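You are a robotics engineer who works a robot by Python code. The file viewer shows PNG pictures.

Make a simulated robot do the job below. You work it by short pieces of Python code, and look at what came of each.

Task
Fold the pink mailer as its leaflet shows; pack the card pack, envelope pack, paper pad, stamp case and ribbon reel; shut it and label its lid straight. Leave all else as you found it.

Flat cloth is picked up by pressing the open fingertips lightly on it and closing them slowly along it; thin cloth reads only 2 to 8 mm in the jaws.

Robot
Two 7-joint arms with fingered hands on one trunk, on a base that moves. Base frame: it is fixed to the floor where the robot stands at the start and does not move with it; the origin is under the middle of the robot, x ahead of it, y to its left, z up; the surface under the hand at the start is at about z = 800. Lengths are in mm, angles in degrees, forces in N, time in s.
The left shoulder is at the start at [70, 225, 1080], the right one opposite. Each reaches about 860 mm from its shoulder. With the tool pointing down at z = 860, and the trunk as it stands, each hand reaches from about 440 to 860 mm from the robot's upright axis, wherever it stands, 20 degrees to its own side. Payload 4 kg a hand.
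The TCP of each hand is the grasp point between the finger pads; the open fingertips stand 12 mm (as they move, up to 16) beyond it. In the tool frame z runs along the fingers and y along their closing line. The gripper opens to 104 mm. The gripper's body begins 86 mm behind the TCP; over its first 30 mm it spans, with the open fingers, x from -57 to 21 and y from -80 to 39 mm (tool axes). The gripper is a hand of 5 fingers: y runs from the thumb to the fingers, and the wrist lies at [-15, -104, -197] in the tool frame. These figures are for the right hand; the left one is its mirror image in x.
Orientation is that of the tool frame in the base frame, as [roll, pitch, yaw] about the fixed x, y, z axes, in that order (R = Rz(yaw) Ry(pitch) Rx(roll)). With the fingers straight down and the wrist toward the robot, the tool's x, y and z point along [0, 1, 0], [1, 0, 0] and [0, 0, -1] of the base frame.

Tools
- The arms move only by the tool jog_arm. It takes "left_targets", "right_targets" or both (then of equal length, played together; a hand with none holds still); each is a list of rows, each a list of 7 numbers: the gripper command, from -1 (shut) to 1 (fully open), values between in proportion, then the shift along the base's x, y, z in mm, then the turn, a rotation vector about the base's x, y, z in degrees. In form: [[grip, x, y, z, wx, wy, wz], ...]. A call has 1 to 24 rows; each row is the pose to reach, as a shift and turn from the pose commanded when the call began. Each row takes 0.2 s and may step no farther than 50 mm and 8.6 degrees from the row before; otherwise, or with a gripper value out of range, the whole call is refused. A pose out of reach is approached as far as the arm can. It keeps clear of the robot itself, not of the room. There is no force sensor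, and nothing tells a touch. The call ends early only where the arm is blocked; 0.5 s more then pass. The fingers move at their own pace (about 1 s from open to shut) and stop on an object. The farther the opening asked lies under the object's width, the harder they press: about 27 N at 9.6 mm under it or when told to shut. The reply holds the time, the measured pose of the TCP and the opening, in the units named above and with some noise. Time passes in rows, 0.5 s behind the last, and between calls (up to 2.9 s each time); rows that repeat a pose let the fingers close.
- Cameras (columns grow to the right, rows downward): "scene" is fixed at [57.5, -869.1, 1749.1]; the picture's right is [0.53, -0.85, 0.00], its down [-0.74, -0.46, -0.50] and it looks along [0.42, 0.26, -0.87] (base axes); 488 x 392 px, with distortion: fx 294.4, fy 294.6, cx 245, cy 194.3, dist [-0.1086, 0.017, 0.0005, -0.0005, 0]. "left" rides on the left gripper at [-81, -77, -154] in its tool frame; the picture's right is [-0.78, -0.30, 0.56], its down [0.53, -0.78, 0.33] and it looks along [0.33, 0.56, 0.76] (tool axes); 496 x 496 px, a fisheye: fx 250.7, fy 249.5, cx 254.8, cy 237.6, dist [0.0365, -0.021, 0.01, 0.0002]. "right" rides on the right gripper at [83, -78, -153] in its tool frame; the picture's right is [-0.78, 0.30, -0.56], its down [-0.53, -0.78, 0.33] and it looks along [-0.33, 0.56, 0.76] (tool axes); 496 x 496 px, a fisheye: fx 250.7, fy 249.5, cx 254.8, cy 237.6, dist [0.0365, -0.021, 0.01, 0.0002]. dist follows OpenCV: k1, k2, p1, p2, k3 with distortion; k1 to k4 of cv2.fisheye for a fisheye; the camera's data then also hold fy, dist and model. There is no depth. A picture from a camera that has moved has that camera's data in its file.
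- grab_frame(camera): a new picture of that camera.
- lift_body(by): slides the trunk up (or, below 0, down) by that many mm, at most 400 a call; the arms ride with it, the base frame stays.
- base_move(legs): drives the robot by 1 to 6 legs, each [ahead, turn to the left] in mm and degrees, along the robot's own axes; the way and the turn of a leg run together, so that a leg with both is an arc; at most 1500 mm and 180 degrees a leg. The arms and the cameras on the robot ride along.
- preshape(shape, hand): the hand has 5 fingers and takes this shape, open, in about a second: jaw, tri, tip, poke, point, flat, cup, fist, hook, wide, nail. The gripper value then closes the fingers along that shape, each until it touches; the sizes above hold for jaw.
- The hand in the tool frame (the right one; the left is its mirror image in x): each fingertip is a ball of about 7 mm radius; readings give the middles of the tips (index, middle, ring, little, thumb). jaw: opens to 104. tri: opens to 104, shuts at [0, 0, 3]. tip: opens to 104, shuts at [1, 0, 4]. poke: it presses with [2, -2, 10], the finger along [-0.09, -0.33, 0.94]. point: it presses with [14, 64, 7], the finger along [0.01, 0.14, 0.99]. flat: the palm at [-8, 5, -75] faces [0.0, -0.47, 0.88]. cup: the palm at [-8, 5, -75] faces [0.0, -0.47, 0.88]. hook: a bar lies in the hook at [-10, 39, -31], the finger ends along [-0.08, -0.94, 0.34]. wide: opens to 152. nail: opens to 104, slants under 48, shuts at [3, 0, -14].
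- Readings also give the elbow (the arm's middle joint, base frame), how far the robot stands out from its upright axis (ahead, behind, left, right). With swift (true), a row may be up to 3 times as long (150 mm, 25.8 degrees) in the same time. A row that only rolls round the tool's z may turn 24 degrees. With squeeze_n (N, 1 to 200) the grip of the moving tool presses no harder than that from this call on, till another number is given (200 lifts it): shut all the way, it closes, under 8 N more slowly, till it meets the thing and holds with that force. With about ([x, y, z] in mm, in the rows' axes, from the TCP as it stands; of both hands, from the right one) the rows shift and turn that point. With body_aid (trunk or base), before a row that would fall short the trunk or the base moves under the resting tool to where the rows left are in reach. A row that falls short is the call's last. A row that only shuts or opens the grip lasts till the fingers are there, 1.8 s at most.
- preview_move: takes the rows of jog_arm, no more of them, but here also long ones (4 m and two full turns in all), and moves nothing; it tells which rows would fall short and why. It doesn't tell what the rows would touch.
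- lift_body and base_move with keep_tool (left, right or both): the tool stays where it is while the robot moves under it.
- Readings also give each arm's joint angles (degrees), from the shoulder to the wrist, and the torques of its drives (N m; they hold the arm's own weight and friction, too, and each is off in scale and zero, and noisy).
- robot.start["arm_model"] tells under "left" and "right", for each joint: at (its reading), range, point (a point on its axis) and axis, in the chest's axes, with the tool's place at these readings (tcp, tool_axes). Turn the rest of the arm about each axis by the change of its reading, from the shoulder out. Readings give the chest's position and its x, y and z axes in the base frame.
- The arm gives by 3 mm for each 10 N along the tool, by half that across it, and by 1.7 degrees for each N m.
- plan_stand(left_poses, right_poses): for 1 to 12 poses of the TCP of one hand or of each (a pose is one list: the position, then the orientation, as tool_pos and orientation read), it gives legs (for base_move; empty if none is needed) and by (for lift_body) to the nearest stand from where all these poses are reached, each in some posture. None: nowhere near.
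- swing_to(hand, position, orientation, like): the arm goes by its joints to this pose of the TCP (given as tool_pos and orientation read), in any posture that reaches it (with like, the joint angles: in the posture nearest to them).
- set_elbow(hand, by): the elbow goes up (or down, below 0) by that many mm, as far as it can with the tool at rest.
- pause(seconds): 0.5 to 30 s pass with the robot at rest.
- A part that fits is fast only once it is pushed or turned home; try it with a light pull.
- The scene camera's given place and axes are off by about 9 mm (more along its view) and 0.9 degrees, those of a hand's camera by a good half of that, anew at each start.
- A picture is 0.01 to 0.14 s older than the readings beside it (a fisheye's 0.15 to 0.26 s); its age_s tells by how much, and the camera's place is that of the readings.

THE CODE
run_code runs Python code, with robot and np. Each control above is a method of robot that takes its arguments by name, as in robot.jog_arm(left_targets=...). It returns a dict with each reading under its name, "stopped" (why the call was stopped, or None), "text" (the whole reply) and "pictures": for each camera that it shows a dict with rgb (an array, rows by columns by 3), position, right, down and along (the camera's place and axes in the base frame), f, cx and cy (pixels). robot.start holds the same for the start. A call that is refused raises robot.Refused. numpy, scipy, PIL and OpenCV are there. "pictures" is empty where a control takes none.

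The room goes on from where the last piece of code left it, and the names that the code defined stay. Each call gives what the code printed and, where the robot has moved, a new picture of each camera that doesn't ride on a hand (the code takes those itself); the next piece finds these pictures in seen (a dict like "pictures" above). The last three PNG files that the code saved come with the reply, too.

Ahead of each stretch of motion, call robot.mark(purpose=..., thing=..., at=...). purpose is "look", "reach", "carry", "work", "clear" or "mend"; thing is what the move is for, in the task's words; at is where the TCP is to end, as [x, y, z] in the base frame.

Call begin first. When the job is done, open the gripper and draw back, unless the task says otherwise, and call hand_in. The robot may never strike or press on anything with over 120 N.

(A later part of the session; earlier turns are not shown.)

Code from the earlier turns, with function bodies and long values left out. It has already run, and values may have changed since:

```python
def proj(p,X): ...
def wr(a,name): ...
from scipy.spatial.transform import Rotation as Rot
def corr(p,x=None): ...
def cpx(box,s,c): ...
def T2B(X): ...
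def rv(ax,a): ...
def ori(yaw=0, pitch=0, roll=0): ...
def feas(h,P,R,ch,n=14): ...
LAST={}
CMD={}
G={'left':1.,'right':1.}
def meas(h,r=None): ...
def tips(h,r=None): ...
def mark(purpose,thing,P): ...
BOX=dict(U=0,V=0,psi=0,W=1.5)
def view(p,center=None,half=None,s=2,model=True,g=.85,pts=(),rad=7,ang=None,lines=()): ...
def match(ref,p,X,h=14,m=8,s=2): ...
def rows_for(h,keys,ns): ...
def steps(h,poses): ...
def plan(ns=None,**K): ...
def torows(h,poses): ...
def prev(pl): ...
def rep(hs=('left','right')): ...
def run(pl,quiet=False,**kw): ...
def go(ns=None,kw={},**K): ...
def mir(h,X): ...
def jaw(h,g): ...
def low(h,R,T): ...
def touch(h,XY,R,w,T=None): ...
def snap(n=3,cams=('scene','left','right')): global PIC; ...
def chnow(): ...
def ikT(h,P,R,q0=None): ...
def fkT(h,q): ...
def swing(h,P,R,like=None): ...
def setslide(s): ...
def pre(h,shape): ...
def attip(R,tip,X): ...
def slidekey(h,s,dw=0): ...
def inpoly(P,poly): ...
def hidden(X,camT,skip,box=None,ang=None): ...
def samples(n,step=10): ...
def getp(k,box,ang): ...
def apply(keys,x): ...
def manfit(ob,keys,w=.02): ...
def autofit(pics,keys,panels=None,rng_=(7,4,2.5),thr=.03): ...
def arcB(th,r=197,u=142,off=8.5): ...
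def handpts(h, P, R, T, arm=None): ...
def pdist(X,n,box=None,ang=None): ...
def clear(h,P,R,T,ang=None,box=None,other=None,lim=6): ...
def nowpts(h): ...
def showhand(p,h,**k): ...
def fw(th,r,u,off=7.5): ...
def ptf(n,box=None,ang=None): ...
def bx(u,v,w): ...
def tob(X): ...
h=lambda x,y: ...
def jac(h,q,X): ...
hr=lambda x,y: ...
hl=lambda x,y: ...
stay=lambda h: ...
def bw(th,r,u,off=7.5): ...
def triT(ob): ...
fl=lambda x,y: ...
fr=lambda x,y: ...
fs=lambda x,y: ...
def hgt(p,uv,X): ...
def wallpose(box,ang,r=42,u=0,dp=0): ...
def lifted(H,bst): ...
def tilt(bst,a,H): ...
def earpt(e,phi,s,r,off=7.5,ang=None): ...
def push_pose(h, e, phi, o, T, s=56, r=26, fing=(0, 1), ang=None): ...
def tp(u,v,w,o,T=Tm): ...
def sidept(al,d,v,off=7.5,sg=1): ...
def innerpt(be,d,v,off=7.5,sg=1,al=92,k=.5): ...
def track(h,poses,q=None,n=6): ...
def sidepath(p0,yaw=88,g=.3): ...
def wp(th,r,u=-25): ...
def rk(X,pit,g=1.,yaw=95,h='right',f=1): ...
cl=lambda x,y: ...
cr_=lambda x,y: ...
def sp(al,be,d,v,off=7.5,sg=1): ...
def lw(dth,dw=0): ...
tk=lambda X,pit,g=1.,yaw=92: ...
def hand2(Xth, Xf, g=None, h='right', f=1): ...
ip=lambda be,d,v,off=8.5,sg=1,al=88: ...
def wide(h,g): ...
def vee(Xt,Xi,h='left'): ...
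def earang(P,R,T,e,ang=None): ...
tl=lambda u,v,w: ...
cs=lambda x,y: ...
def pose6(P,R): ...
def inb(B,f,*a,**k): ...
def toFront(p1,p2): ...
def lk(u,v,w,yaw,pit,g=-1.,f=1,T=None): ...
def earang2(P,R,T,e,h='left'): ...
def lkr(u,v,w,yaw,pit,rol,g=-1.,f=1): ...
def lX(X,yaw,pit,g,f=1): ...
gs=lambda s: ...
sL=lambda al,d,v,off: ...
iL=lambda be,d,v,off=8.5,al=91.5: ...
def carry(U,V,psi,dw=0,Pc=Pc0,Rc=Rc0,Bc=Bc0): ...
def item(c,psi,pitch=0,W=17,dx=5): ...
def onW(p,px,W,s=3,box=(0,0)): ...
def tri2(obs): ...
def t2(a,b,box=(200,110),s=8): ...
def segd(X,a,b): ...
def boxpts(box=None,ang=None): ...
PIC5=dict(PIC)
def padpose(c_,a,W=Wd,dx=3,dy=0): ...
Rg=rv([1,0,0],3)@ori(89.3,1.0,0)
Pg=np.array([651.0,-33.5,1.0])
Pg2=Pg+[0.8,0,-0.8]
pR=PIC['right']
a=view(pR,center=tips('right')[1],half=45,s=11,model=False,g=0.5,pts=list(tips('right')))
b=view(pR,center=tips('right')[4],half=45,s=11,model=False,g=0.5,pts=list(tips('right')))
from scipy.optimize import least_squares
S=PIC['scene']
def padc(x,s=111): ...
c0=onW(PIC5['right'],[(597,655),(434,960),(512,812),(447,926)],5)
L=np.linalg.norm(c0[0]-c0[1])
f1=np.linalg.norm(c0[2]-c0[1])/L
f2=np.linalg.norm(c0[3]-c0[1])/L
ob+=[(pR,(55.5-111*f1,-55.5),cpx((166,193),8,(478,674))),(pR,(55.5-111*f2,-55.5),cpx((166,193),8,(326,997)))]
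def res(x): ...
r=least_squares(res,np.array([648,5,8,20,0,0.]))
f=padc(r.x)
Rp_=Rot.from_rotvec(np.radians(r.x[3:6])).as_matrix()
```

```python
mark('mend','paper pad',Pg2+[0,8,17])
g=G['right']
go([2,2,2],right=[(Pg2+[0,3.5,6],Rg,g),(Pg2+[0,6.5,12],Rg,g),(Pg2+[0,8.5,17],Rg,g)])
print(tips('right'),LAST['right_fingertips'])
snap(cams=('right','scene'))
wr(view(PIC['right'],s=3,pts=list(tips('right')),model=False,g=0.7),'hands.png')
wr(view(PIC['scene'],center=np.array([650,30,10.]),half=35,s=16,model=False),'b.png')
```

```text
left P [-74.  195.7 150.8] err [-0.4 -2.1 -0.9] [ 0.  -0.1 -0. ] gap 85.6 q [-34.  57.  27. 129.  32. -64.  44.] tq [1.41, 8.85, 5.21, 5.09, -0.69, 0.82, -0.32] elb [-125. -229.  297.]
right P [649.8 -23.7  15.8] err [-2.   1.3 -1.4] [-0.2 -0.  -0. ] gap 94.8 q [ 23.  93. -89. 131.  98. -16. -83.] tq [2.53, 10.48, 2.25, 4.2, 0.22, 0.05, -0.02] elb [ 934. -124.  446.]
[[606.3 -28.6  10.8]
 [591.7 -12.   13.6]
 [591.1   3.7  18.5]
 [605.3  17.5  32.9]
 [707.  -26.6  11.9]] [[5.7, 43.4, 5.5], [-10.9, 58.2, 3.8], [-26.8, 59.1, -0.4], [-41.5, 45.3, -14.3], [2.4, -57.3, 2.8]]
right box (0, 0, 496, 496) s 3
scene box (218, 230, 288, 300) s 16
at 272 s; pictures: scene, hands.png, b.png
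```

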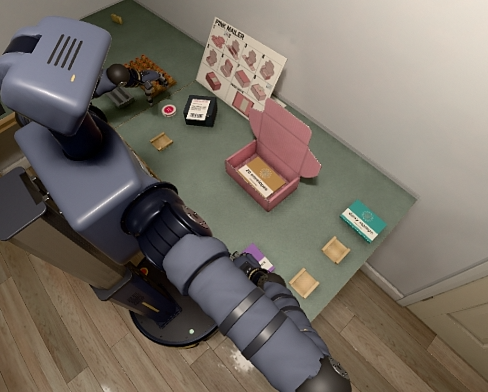

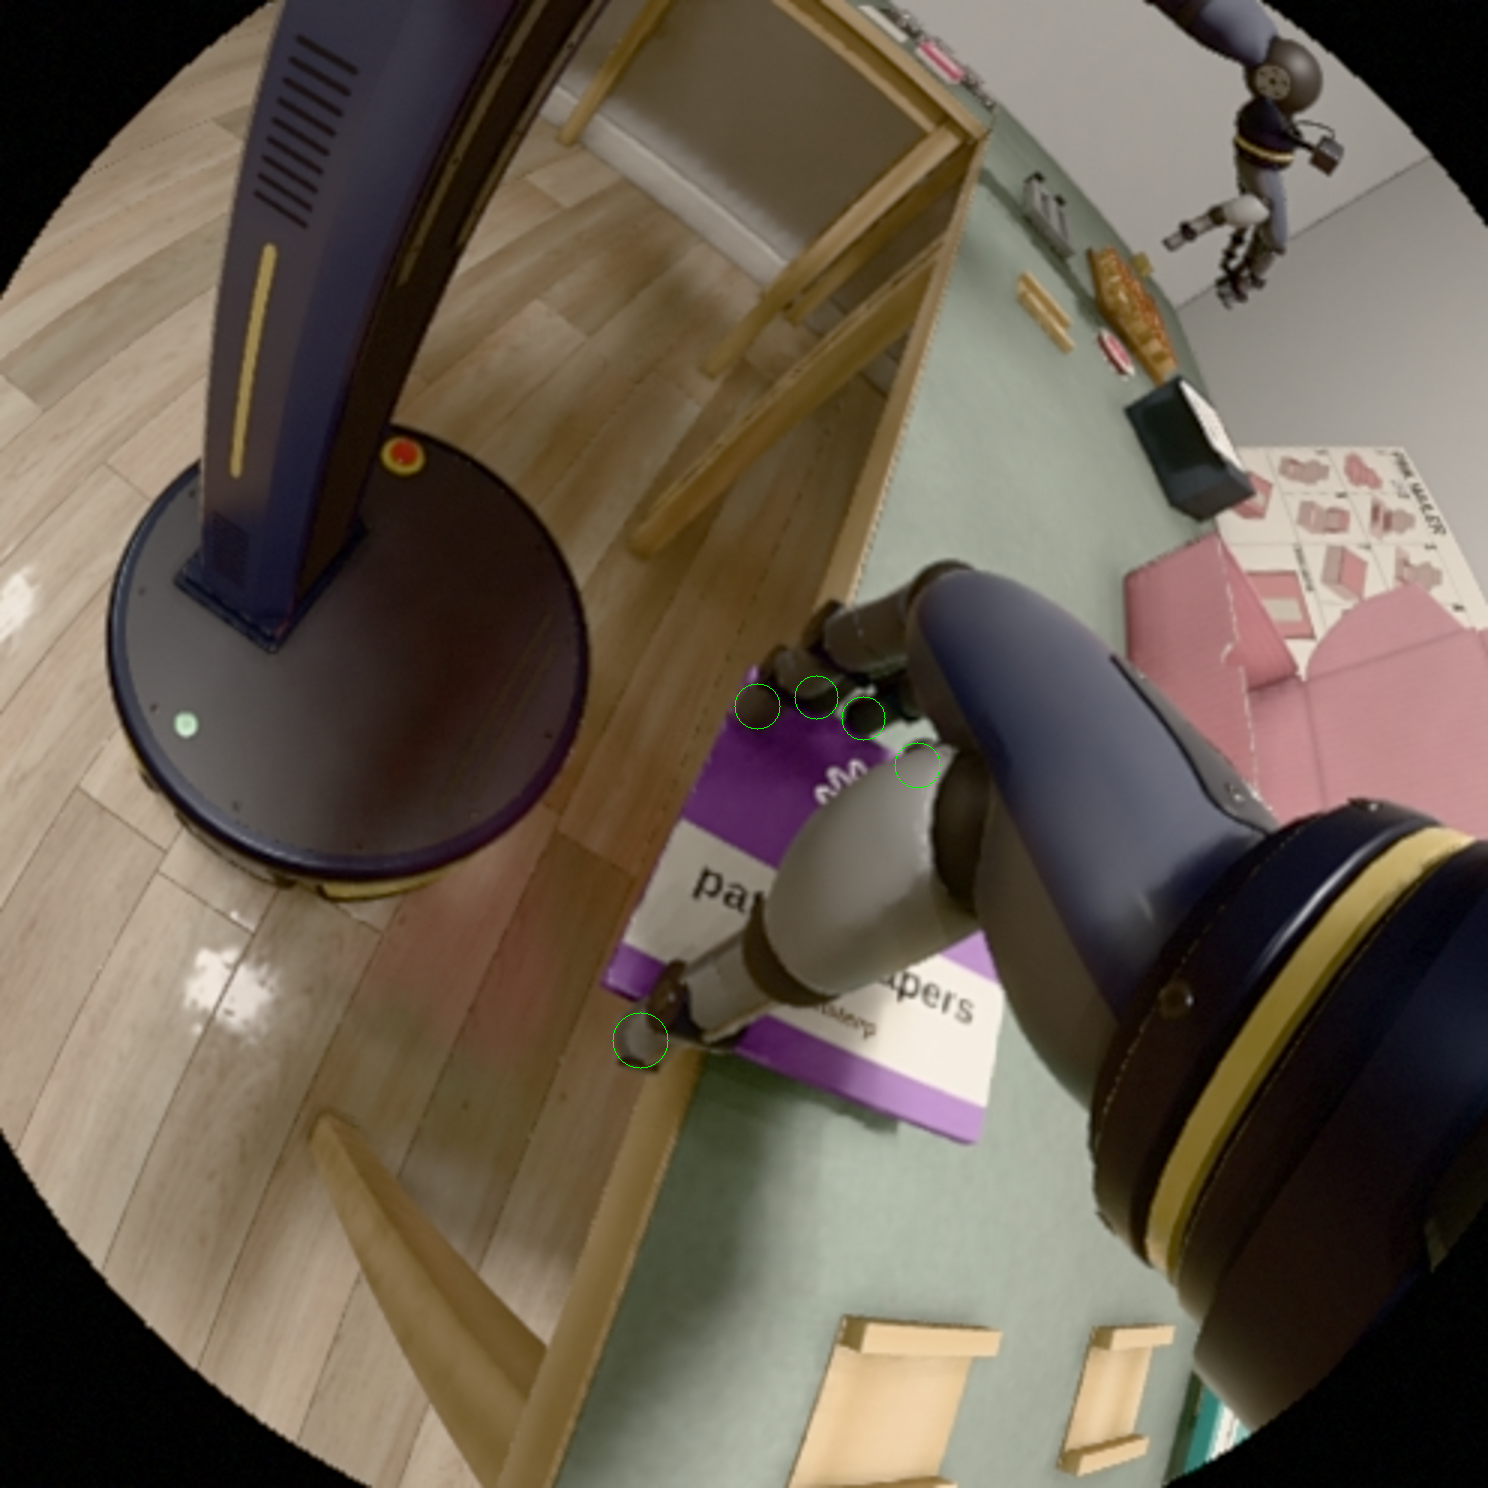

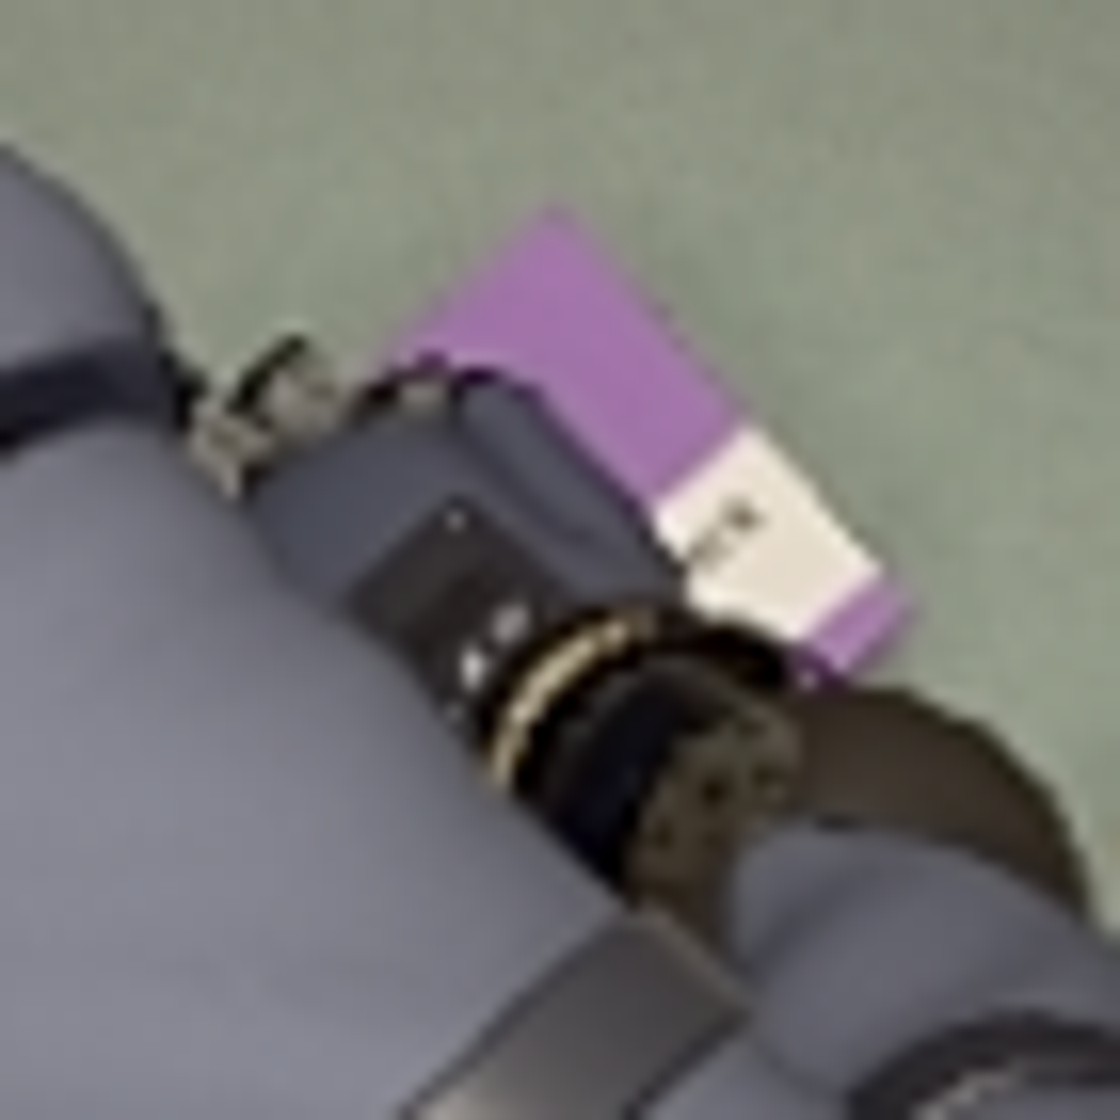

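```python
pR=PIC['right'];S=PIC['scene']
def padfit(ob,x0):
    def res(x):
        f=padc(x); return np.concatenate([np.ravel(proj(corr(p),T2B(f(*ab))))-np.ravel(uv) for p,ab,uv in ob])
    r=least_squares(res,np.array(x0,float)); print(r.x,np.round(r.fun,1)); f=padc(r.x)
    for ab in [(-55.5,-55.5),(55.5,-55.5),(55.5,55.5),(-55.5,55.5)]: print('corner',f(*ab))
    Rp_=Rot.from_rotvec(np.radians(r.x[3:6])).as_matrix()
    for t in tips('right'): print(Rp_.T@(t-r.x[:3]))
    return r.x
c3=lambda c:cpx((0,0),3,c)
ob=[(pR,(55.5,-55.5),c3((604,980))),(pR,(55.5,55.5),c3((978,1140))),(S,(-55.5,55.5),cpx((218,230),16,(556,195))),(S,(55.5,55.5),cpx((218,230),16,(925,610))),(pR,(55.5-111*f1,-55.5),c3((681,819))),(pR,(55.5-111*f2,-55.5),c3((622,943))),(pR,(-55.5,-55.5),c3((753,665))),(pR,(55.5-111*f1,55.5),c3((1001,987))),(pR,(55.5-111*f2,55.5),c3((984,1109)))]
xp=padfit(ob,[648,15,10,10,0,0])
wr(view(pR,center=np.array([650,-10,10.]),half=100,s=8,model=False,g=0.6),'c.png')
```

```text
[646.1  17.7  20.8  13.9  -5.9  -4.4] [ 0.4  0.1 -0.4  0.5 -0.4  0.4 -1.3 -0.3 -0.1 -0.3  0.1  0.1 -0.1  0.2  0.7  0.3 -0.2 -0.4]
corner [587.6 -31.1   2.2]
corner [697.7 -40.9  12.4]
corner [704.7  66.6  39.3]
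corner [594.6  76.3  29.1]
[-36.4 -49.8   5.7]
[-52.  -33.9   6. ]
[-53.6 -17.6   7.2]
[-39.4   0.2  16.3]
[ 63.5 -41.2  -4.9]
right box (152, 188, 352, 388) s 8
at 272 s; pictures: c.png
```

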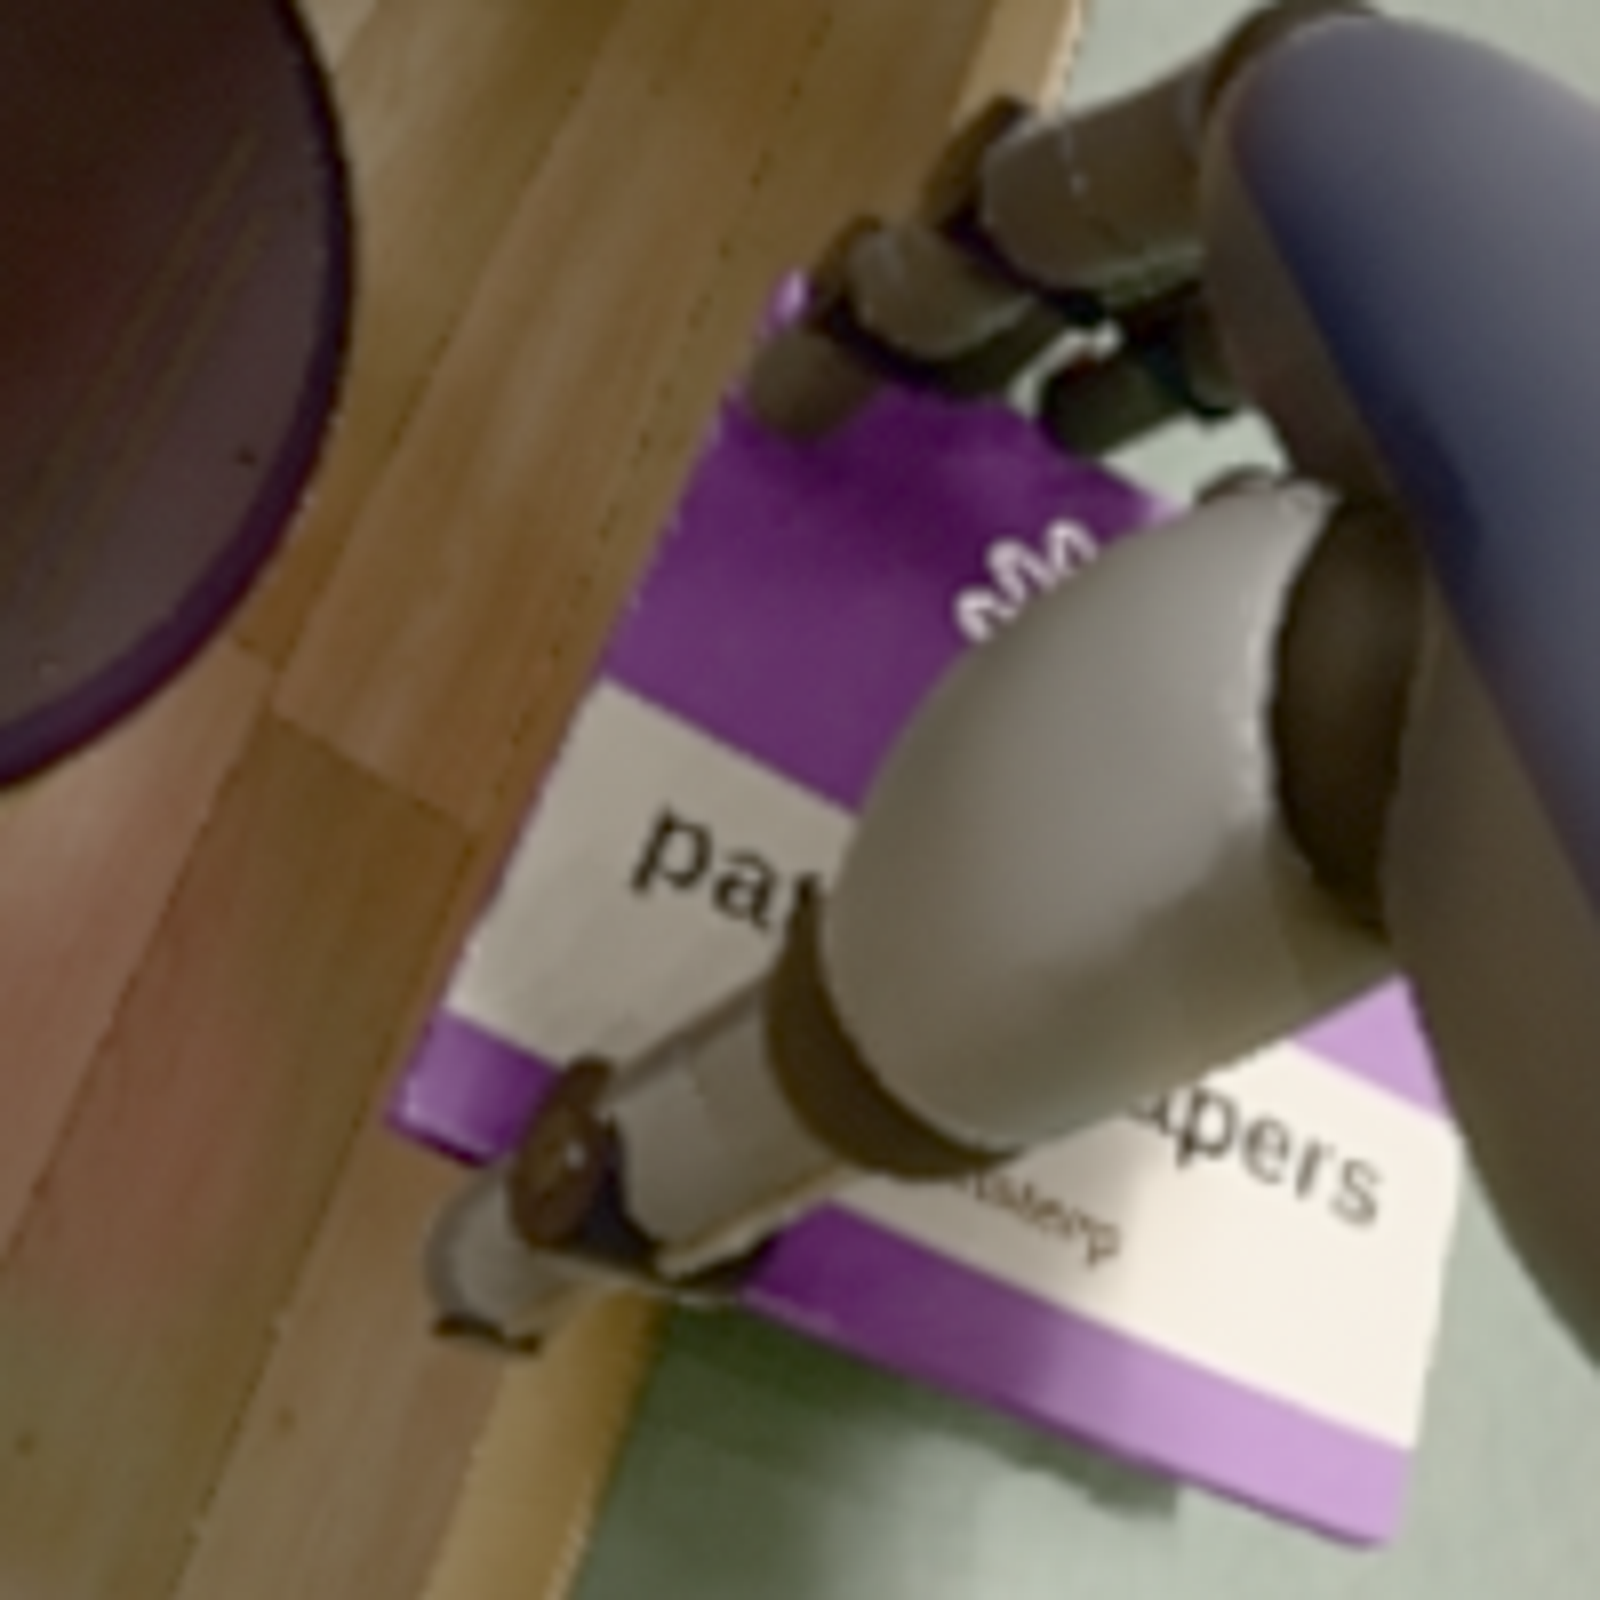

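```python
P1_=CMD['right'][0].copy()
go([1,1],right=[(P1_+[0,0.5,7],Rg,g),(P1_+[0,1,15],Rg,g)])
print(tips('right'),LAST['right_fingertips'])
snap(cams=('right','scene'))
wr(view(PIC['right'],s=3,pts=list(tips('right')),model=False,g=0.7),'hands.png')
wr(view(PIC['scene'],center=np.array([650,30,10.]),half=35,s=16,model=False),'b.png')
```

```text
left P [-74.  195.7 150.8] err [-0.4 -2.1 -0.9] [ 0.  -0.1 -0. ] gap 85.6 q [-34.  57.  27. 129.  32. -64.  44.] tq [1.21, 8.99, 5.3, 5.33, -0.7, 0.8, -0.35] elb [-125. -229.  297.]
right P [651.4 -23.6  31.8] err [-0.4  0.4 -0.4] [-0.2 -0.  -0. ] gap 91.5 q [ 24.  95. -88. 133.  98. -17. -82.] tq [2.06, 10.67, 1.8, 3.99, 0.33, 0.15, -0.08] elb [ 934. -129.  460.]
[[606.4 -27.1  27.1]
 [598.2 -11.   30.5]
 [595.7   3.5  35. ]
 [606.9  17.7  48.9]
 [706.3 -25.5  28.3]] [[4.3, 44.9, 5.3], [-11.9, 53.4, 2.8], [-26.5, 56.1, -0.9], [-41.5, 45.3, -14.3], [1.4, -54.9, 2.5]]
right box (0, 0, 496, 496) s 3
scene box (218, 230, 288, 300) s 16
at 273 s; pictures: scene, hands.png, b.png
```

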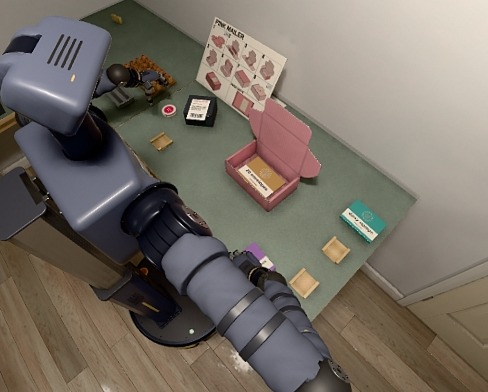

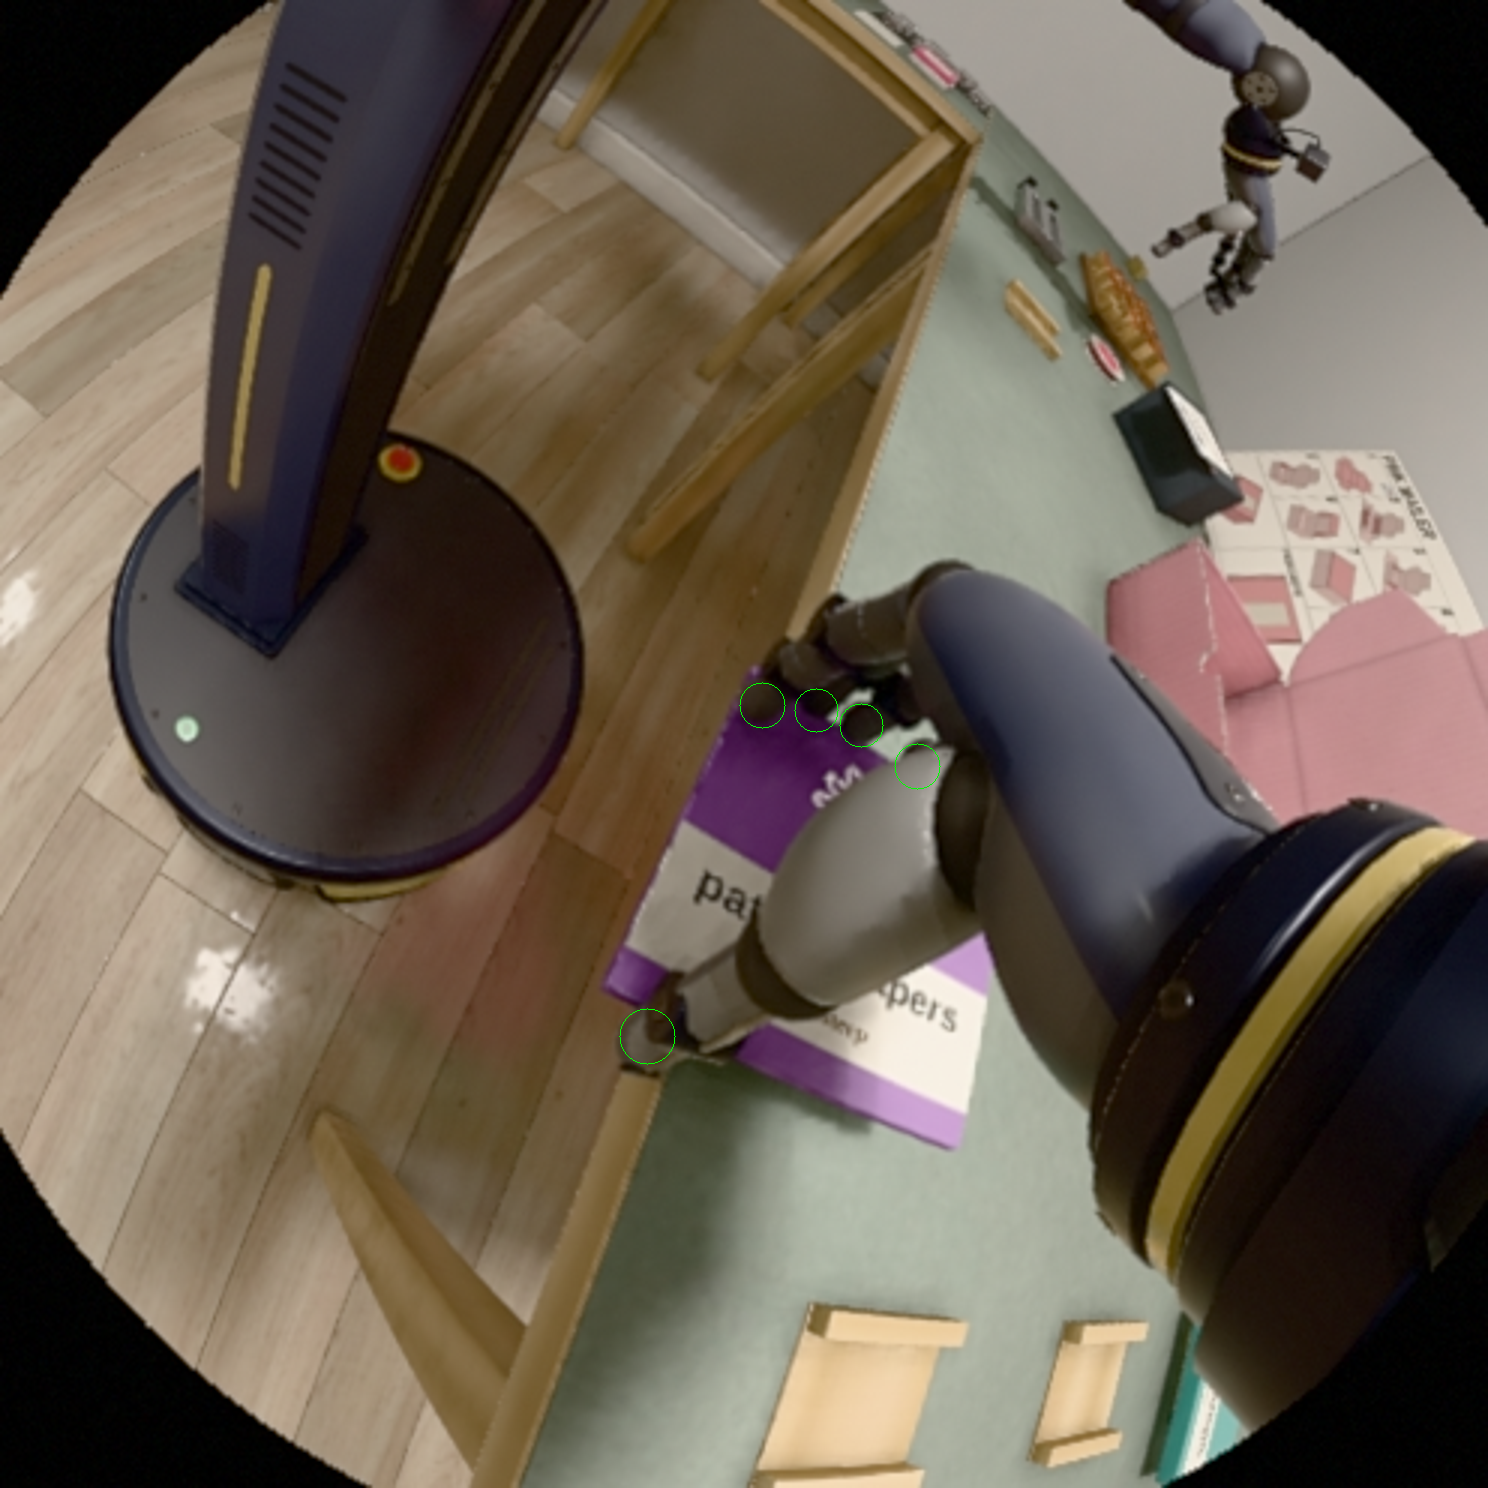

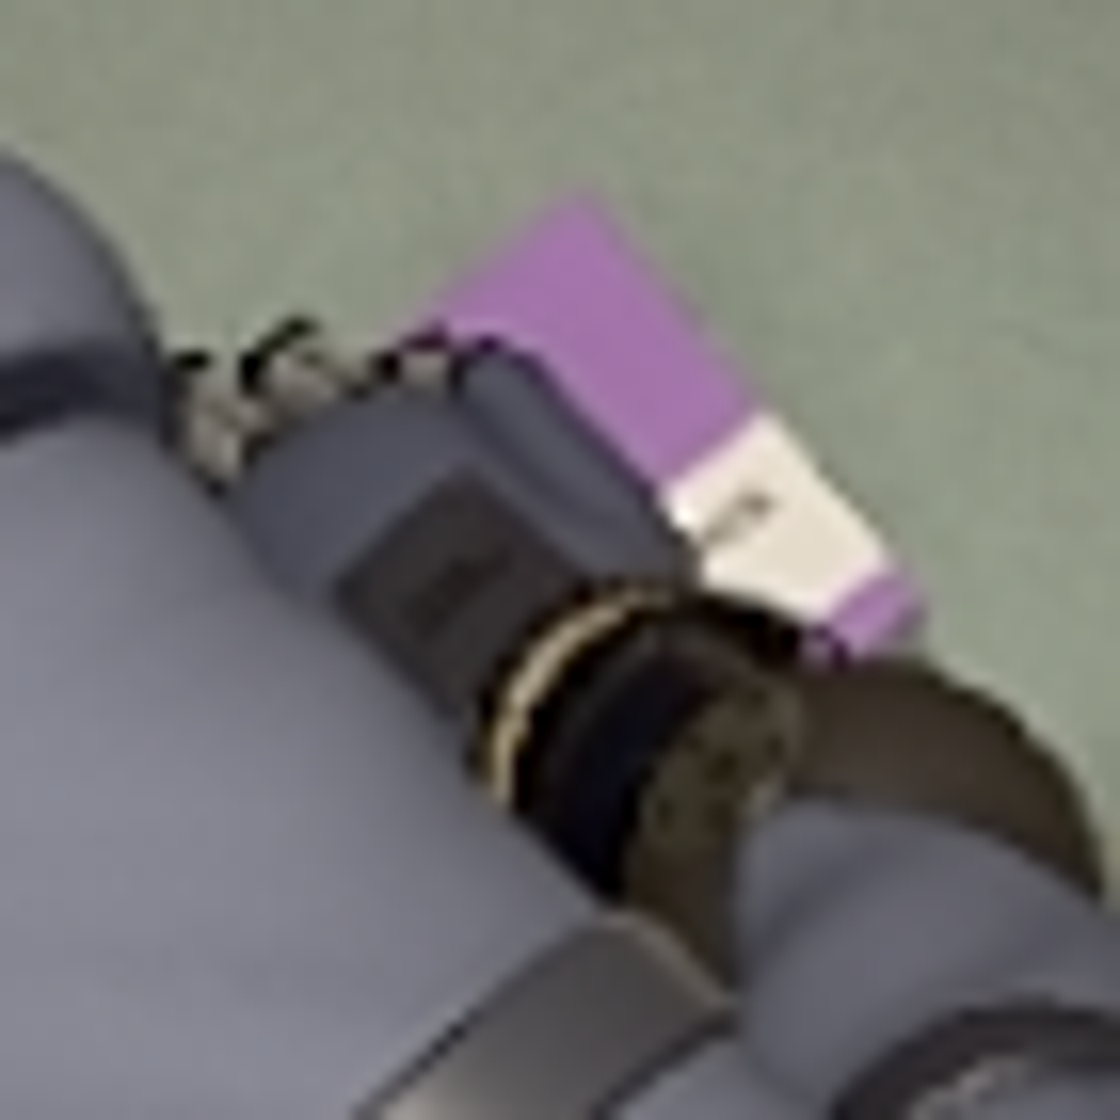

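```python
pR=PIC['right'];S=PIC['scene']
ob=[(pR,(55.5,-55.5),c3((605,986))),(pR,(55.5,55.5),c3((959,1145))),(S,(-55.5,55.5),cpx((218,230),16,(585,180))),(S,(55.5,55.5),cpx((218,230),16,(932,605))),(pR,(55.5-111*f1,-55.5),c3((683,822))),(pR,(55.5-111*f2,-55.5),c3((623,947))),(pR,(-55.5,-55.5),c3((755,665))),(pR,(55.5-111*f1,55.5),c3((986,992))),(pR,(55.5-111*f2,55.5),c3((967,1114)))]
xp=padfit(ob,[648,15,30,10,0,0])
Pm,Rm=meas('right')[:2]
PADT=np.array([Rm.T@(padc(xp)(a,b,c)-Pm) for c in(0,-5) for a,b in [(-55.5,-55.5),(55.5,-55.5),(55.5,55.5),(-55.5,55.5)]])
print(PADT)
autofit([PIC['scene'],PIC['right']],['U','V','psi'])
Rf=rv([0,0,1],BOX['psi']-xp[5])@Rg
cT=PADT[:4].mean(0)
def padat(u,v,wlow):
    P=bx(u,v,0)-Rf@cT; P[2]=wlow-(PADT@Rf.T)[:,2].min(); return P
K=[(np.array([645,25,62.]),Rg,g),(np.array([600,110,105.]),Rg,g),(np.array([500,205,116.]),Rf,g),(padat(0,2,92),Rf,g),(padat(0,2,19),Rf,g)]
pl=plan([3,4,5,4,4],right=K)
Tt=np.array(LAST['right_fingertips'])
for (P,R,g_),t in zip(pl['right'],track('right',[(k[0],k[1]) for k in pl['right']],n=2)):
    X=np.array([tob(P+R@x) for x in PADT]); print(P,t[0],t[1],X.min(0),X.max(0),clear('right',P,R,Tt,lim=8))
prev({'right':pl['right']})
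```

```text
[647.8  19.5  32.9   9.9  -4.6  -4.3] [ 0.3 -0.3 -0.1  0.2 -1.3  0.3 -0.4 -0.9 -0.4 -0.3  0.   0.3 -0.   0.1  0.6  1.  -0.4 -0.5]
corner [588.9 -30.5  19.1]
corner [699.2 -39.5  27.2]
corner [706.7  69.5  46.7]
corner [596.3  78.5  38.5]
[-37.8 -49.6   5.8]
[-47.1 -33.7   7.1]
[-50.3 -18.9   9.3]
[-39.3  -1.7  19.6]
[ 61.4 -41.1  -1.9]
[[   8.3   62.2   13.4]
 [  15.5  -48.1    3. ]
 [ -94.4  -53.9  -11.2]
 [-101.6   56.4   -0.8]
 [   7.7   61.7   18.4]
 [  14.9  -48.6    7.9]
 [ -95.   -54.4   -6.3]
 [-102.2   55.9    4.2]]
{'U': 427.4, 'V': 282.1, 'psi': -1.9} bias [0.6 0.8] 371 med 0.34
[650.3 -11.4  40.1] [ 25.  95. -86. 133.  99. -19. -81.] 0.1 [ 170.2 -300.2   22.4] [ 285.1 -184.8   55.2] {}
[648.1   6.1  50.9] [ 27.  95. -83. 133.  99. -22. -78.] 0.2 [ 167.5 -282.8   33.3] [ 282.3 -167.4   66.1] {}
[645.  25.  62.] [ 29.  95. -81. 133. 100. -26. -75.] 0.2 [ 163.7 -264.    44.4] [ 278.6 -148.6   77.2] {}
[638.6  44.8  73.8] [ 32.  93. -78. 133.  99. -30. -71.] 0.3 [ 156.7 -244.4   56.2] [ 271.5 -129.    89. ] {}
[627.8  66.6  86.8] [ 34.  90. -75. 133.  98. -34. -66.] 0.0 [ 145.2 -223.    69.2] [ 260.  -107.6  101.9] {}
[614.4  88.9  98.1] [ 37.  87. -72. 132.  96. -39. -60.] 0.0 [ 131.  -201.2   80.5] [245.8 -85.8 113.3] {}
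[600. 110. 105.] [ 40.  82. -70. 130.  95. -42. -55.] 0.3 [ 116.  -180.6   87.4] [230.8 -65.2 120.2] {}
[583.4 130.8 108.5] [ 42.  77. -69. 128.  93. -46. -51.] 0.3 [  98.7 -160.1   90.9] [213.1 -45.2 123.7] {}
[563.3 152.1 111.6] [ 44.  71. -68. 126.  91. -49. -48.] 0.0 [  78. -139.   94.] [191.3 -25.2 126.7] {}
[541.5 172.5 113.9] [ 47.  65. -68. 122.  90. -52. -45.] 0.0 [  55.6 -118.7   96.3] [167.6  -6.2 129.1] {}
[519.8 190.6 115.5] [ 49.  60. -69. 119.  88. -55. -43.] 0.0 [  33.3 -100.9   97.8] [144.5  10.5 130.6] {}
[500. 205. 116.] [ 51.  55. -69. 117.  87. -56. -41.] 0.2 [ 12.6 -86.9  98.4] [124.4  24.  131.2] {}
[479.3 217.4 115.6] [ 52.  51. -69. 114.  85. -57. -39.] 0.2 [ -8.5 -75.1  97.9] [103.2  35.7 130.7] {}
[457.3 229.1 114.3] [ 53.  47. -70. 111.  84. -58. -37.] 0.2 [-30.8 -64.2  96.7] [ 80.9  46.7 129.4] {}
[439.9 237.8 112.3] [ 54.  43. -71. 108.  83. -58. -36.] 0.1 [-48.5 -56.1  94.6] [ 63.2  54.7 127.4] {}
[432.9 241.1 109.6] [ 54.  42. -71. 107.  82. -58. -36.] 0.0 [-55.7 -53.   92. ] [ 56.1  57.9 124.8] {}
[432.9 241.1  97.8] [ 53.  41. -71. 106.  81. -57. -37.] 0.1 [-55.7 -53.   80.1] [ 56.1  57.9 112.9] {}
[432.9 241.1  74.8] [ 51.  41. -72. 104.  80. -55. -39.] 0.2 [-55.7 -53.   57.2] [56.1 57.9 90. ] {}
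[432.9 241.1  51.1] [ 49.  40. -73. 102.  80. -53. -41.] 0.2 [-55.7 -53.   33.4] [56.1 57.9 66.2] {}
[432.9 241.1  36.6] [ 48.  39. -74. 100.  79. -52. -43.] 0.1 [-55.7 -53.   19. ] [56.1 57.9 51.8] {}
20 rows: every row is in reach
right fingertips at the last pose, as now bent (base frame): [[560.0, -551.0, 833.0], [578.0, -552.0, 835.0], [594.0, -549.0, 840.0], [606.0, -563.0, 855.0], [542.0, -649.0, 832.0]]
at 273 s; pictures: scene
```

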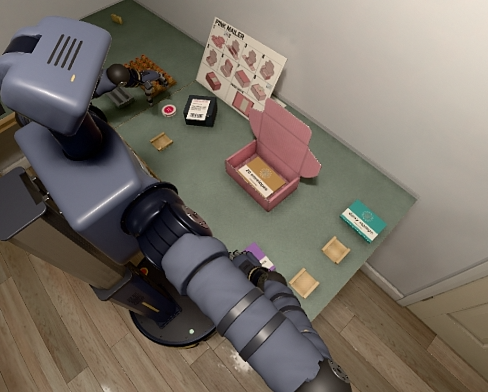

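```python
mark('carry','paper pad',K[-1][0])
go([4],right=[K[0]])
print(LAST['right_fingertips'])
snap(cams=('right','scene'))
wr(view(PIC['right'],s=3,pts=list(tips('right')),model=False,g=0.7),'hands.png')
```

```text
left P [-74.1 195.6 150.8] err [-0.4 -2.2 -0.9] [ 0.  -0.1 -0. ] gap 85.6 q [-34.  57.  27. 129.  32. -64.  44.] tq [1.34, 9.19, 5.05, 5.21, -0.69, 0.8, -0.36] elb [-125. -229.  297.]
right P [644.4  25.7  62.8] err [-0.6  0.7  0.8] [ 0.   0.1 -0.1] gap 92.4 q [ 29.  95. -80. 133. 100. -26. -75.] tq [3.06, 9.81, 3.09, 3.11, 0.24, 0.24, 0.04] elb [ 933. -128.  456.]
[[6.0, 52.9, 3.9], [-11.4, 53.3, 3.8], [-26.6, 53.9, 0.6], [-43.3, 53.3, -17.4], [-0.9, -54.3, 2.4]]
right box (0, 0, 496, 496) s 3
at 275 s; pictures: scene, hands.png
```

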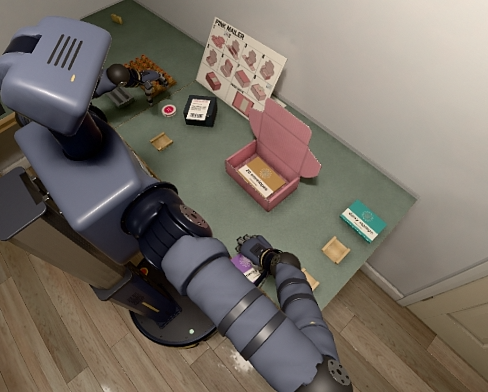

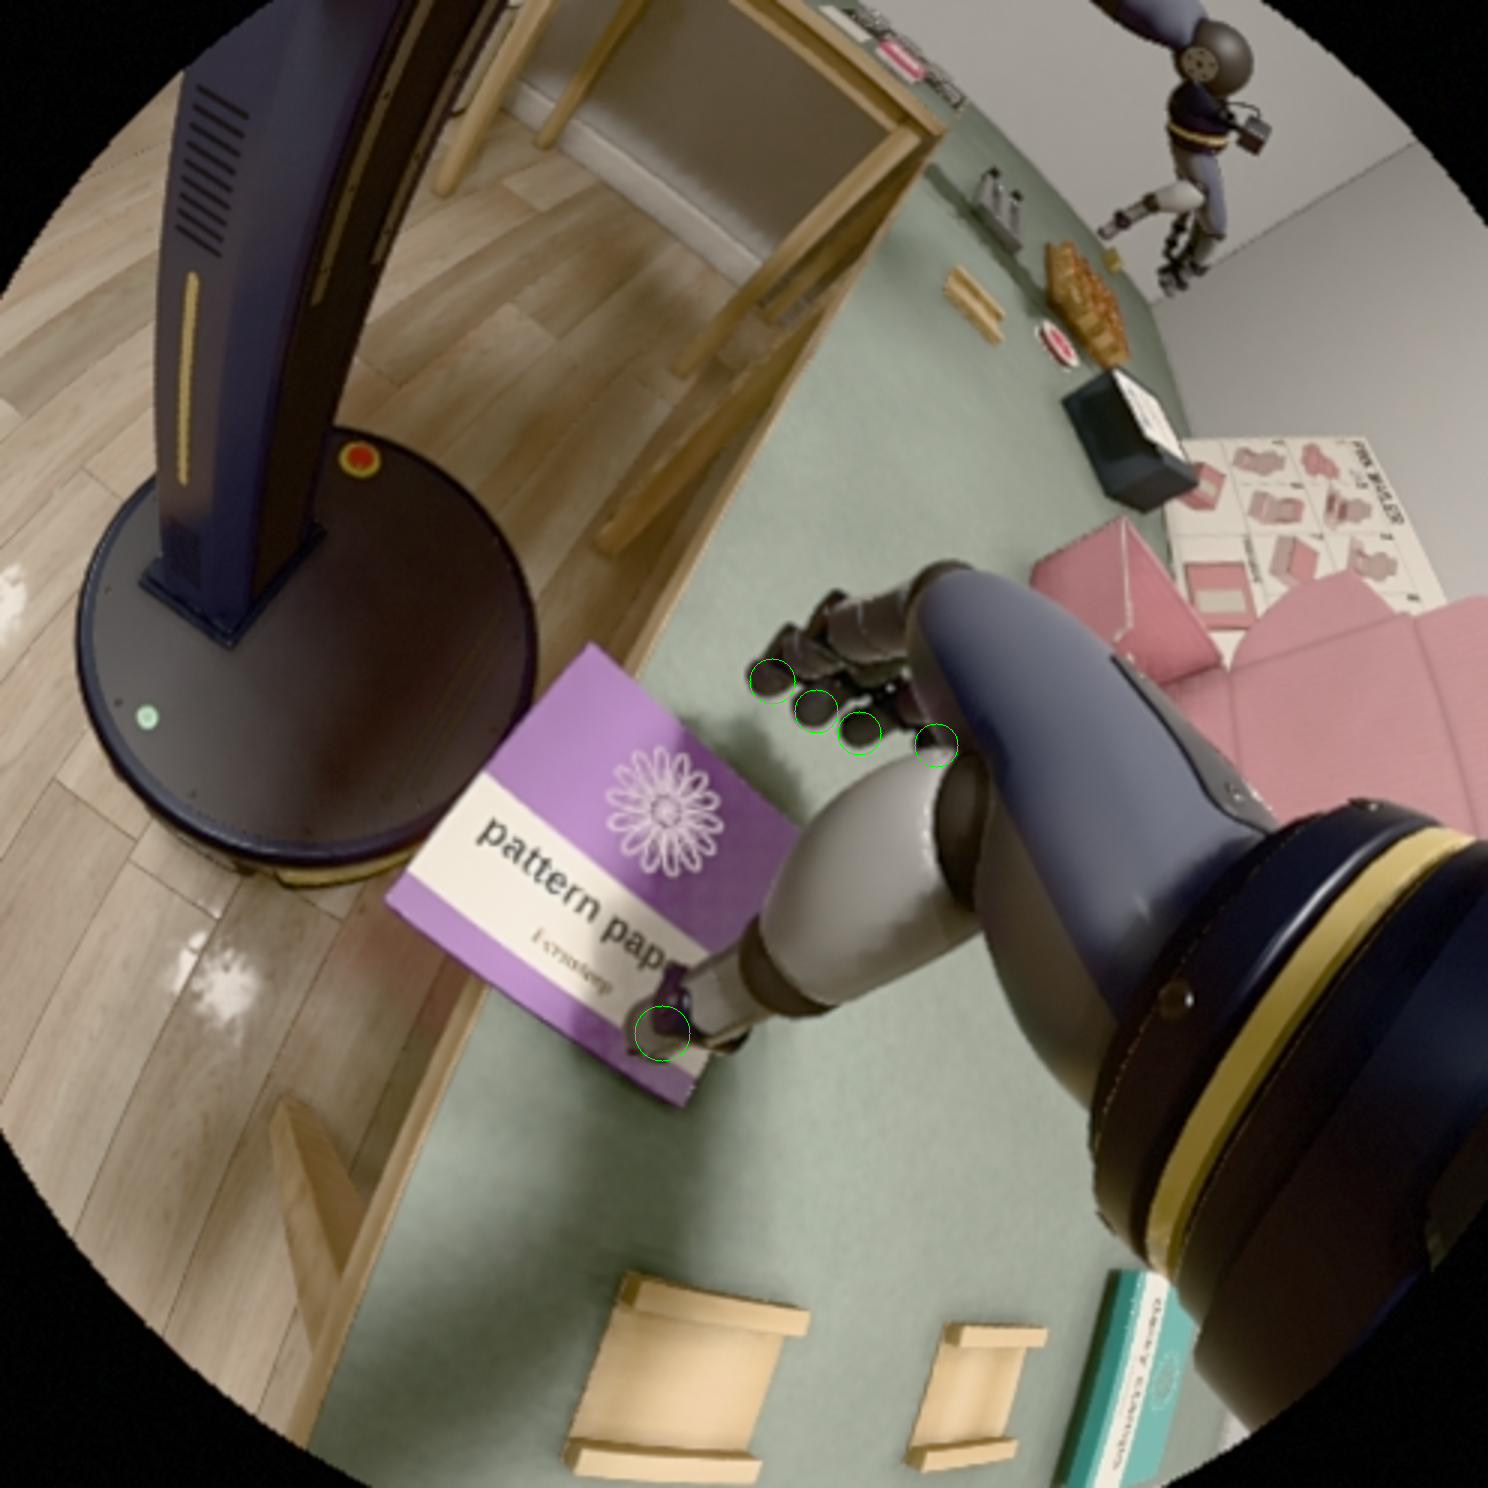

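```python
pR=PIC['right']
cP=onW(pR,[(590,641),(387,900),(683,1103)],4.5); print(cP,(cP[0]+cP[2])/2)
e=cP[1]-cP[0]; psiP=np.degrees(np.arctan2(e[1],e[0])); print(psiP,np.linalg.norm(e),np.linalg.norm(cP[2]-cP[1]))
print(onW(pR,[(637,672),(490,993),(425,1130)],0))
ch=chnow()
mid=(cP[0]+cP[1])/2
for nm,R in [('thumb under 90',ori(psiP,90,0)),('thumb under 80',ori(psiP,80,0)),('thumb under 75 yaw30',ori(30,75,0)),('thumb under 85 yaw 30',ori(30,85,0)),('flip',ori(psiP,90,0)@rv([0,0,1],180)),('flip -15',ori(psiP,75,0)@rv([0,0,1],180))]:
    P=mid+[0,14,-2]
    print(nm,P+R@np.array([-15,-104,-197]),feas('right',P,R,ch))
```

```text
[[580.2 -24.    4.5]
 [691.1 -39.9   4.5]
 [707.3  71.    4.5]] [643.8  23.5   4.5]
-8.128063675212704 112.05744449528231 112.0017297330689
[[576.3  -2.6   0. ]
 [700.   -0.3   0. ]
 [745.   -1.8   0. ]]
thumb under 90 [ 622.7 -215.1 -101.5] [(np.float64(10.992772847977943), array([-37.5, -12. ,  23.7,  65.6, -10.1, 102. ,  12.3]), array([ 547.2, -315.1,  182.3])), (np.float64(10.78878215180784), array([-37.4, -12.2,  24.1,  65.6, -10.4, 102. ,  12.6]), array([ 546.2, -314.6,  182.2])), (np.float64(7.667364908450807), array([-37.1,  16.8, -25.4,  65.7,  29.8, 107.3, -18.8]), array([ 694.8, -306.9,  186.1]))]
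thumb under 80 [ 620.5 -230.   -65.7] [(np.float64(19.294353453854825), array([-46.7,  12.1, -13.7,  76.7,  23.2,  91.5, -14.4]), array([ 673. , -352.1,  214.9])), (np.float64(15.82078460693316), array([ -40.9,   24.6,  -33.9,   76.7, -140.3,  -99.2,  153.2]), array([ 735.1, -315.5,  209.8])), (np.float64(7.905156488884046), array([-32.8,  32.2, -51.6,  76.7,  51.3, 107.1, -34.7]), array([ 769.9, -273.2,  202.7])), (np.float64(5.163234060934336), array([-42.9, -17.8,  28.3,  76.7, -16.8,  89.7,  17.6]), array([ 516.4, -335.9,  206.8])), (np.float64(1.0), array([ -24.5,   36.3,  -67. ,   76.7, -120.2, -114. ,  140.1]), array([ 787.1, -235.1,  196. ]))]
thumb under 75 yaw30 [ 757.3 -198.5  -47. ] [(np.float64(19.329442819742937), array([-41.2,  -1. ,  30. ,  77. , -35.8,  95.7,  41.3]), array([ 612.8, -335.3,  191.2])), (np.float64(19.158129786880494), array([-46.8,  15.9,   7. ,  77. , -13.4,  87.8,  24.1]), array([ 701.2, -346.7,  219.9])), (np.float64(18.794475366588287), array([-47.2,  21.4,  -0.2,  77.1,  -6.1,  86.7,  18.3]), array([ 728.8, -340.6,  227.6])), (np.float64(16.88047035600802), array([-39.2,  -4.1,  35.1,  77. , -40.2,  98.1,  44.4]), array([ 595.9, -327. ,  184.8])), (np.float64(15.456902678993941), array([-38. ,  -5.7,  37.8,  77. , -42.4,  99.5,  46. ]), array([ 587.4, -321.8,  181.5])), (np.float64(1.0), array([ -46.4,   13.2,   10.5,   77. ,  163. ,  -88.5, -153.1]), array([ 687.3, -348.1,  215.8]))]
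thumb under 85 yaw 30 [ 751.3 -188.2  -83.9] [(np.float64(15.163688857370232), array([-39.2,  23.6,  -9.3,  66.2,   1. ,  99.8,  13.5]), array([ 737. , -305.1,  203.3])), (np.float64(14.805294089529724), array([-38.1,  27.8, -16.6,  66.1,   6.9, 100.2,   8.9]), array([ 756.3, -294.8,  207.4])), (np.float64(14.740215358053646), array([-39.7,  17.2,   1.1,  66.2,  -7.8, 100.3,  20.4]), array([ 706.1, -314.9,  195.8])), (np.float64(12.673335227259727), array([-38.5,   9. ,  14.3,  66.2, -19.2, 102.3,  29.1]), array([ 664.5, -317.3,  184.6])), (np.float64(8.374316578516968), array([-35. ,   0.3,  29.1,  66.1, -31.6, 106.6,  38.4]), array([ 619.1, -306. ,  170.9])), (np.float64(4.736509952002564), array([-31.7,  -4.6,  38.7,  66.1, -39.1, 110.3,  43.8]), array([ 593.4, -291.6,  162.2]))]
flip [ 593.  -210.8  106.5] [(np.float64(20.549302249922846), array([   0.8,   54.1, -106.5,  120.4,  -60.4,  -94.5,  -57.8]), array([ 860.2, -128.6,  241.9])), (np.float64(20.267816277527388), array([   1.3,   54. , -107.1,  120.4,  -60.2,  -94.7,  -57.7]), array([ 859.9, -127. ,  241.6])), (np.float64(6.368528618972022), array([163.6, 124.8,  94. , 120.3, 114.2,  85. , 117.4]), array([ 864.9, -182.3,  254.3]))]
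flip -15 [ 597.7 -177.5  153.9] [(np.float64(12.613467134121123), array([150.5, 121.4, 113.4, 131.4, 130.5,  74. , 103.8]), array([ 878. , -211.1,  283.9])), (np.float64(12.584624327854357), array([155.2, 120.5, 108. , 131.4, -48.9, -76.1, -74.4]), array([ 880.3, -197. ,  281.6])), (np.float64(12.57644587823026), array([  13.8,   58.1, -115.8,  131.4,  -42.5,  -91.1,  -59.7]), array([874.1, -88.9, 264.9])), (np.float64(12.57508387667977), array([  19.8,   56.3, -122.9,  131.4,  -40.9,  -93.7,  -56.8]), array([868.2, -69.2, 261.9])), (np.float64(4.9428683483074565), array([  35.4,   47.4, -142.1,  131.4,  -34.1, -102.1,  -45.8]), array([836.4,  -4.8, 252.6])), (np.float64(2.030865809041302), array([  37.6,   45.4, -145. ,  131.4,  -32.6, -103.6,  -43.5]), array([828.3,   6.7, 250.9])), (np.float64(1.0), array([123.9, 135.5, 146. , 131.4, -51.4, -56.4, -92.1]), array([ 831.6, -319.1,  301.8]))]
at 275 s; pictures: none, as the robot has not moved
```

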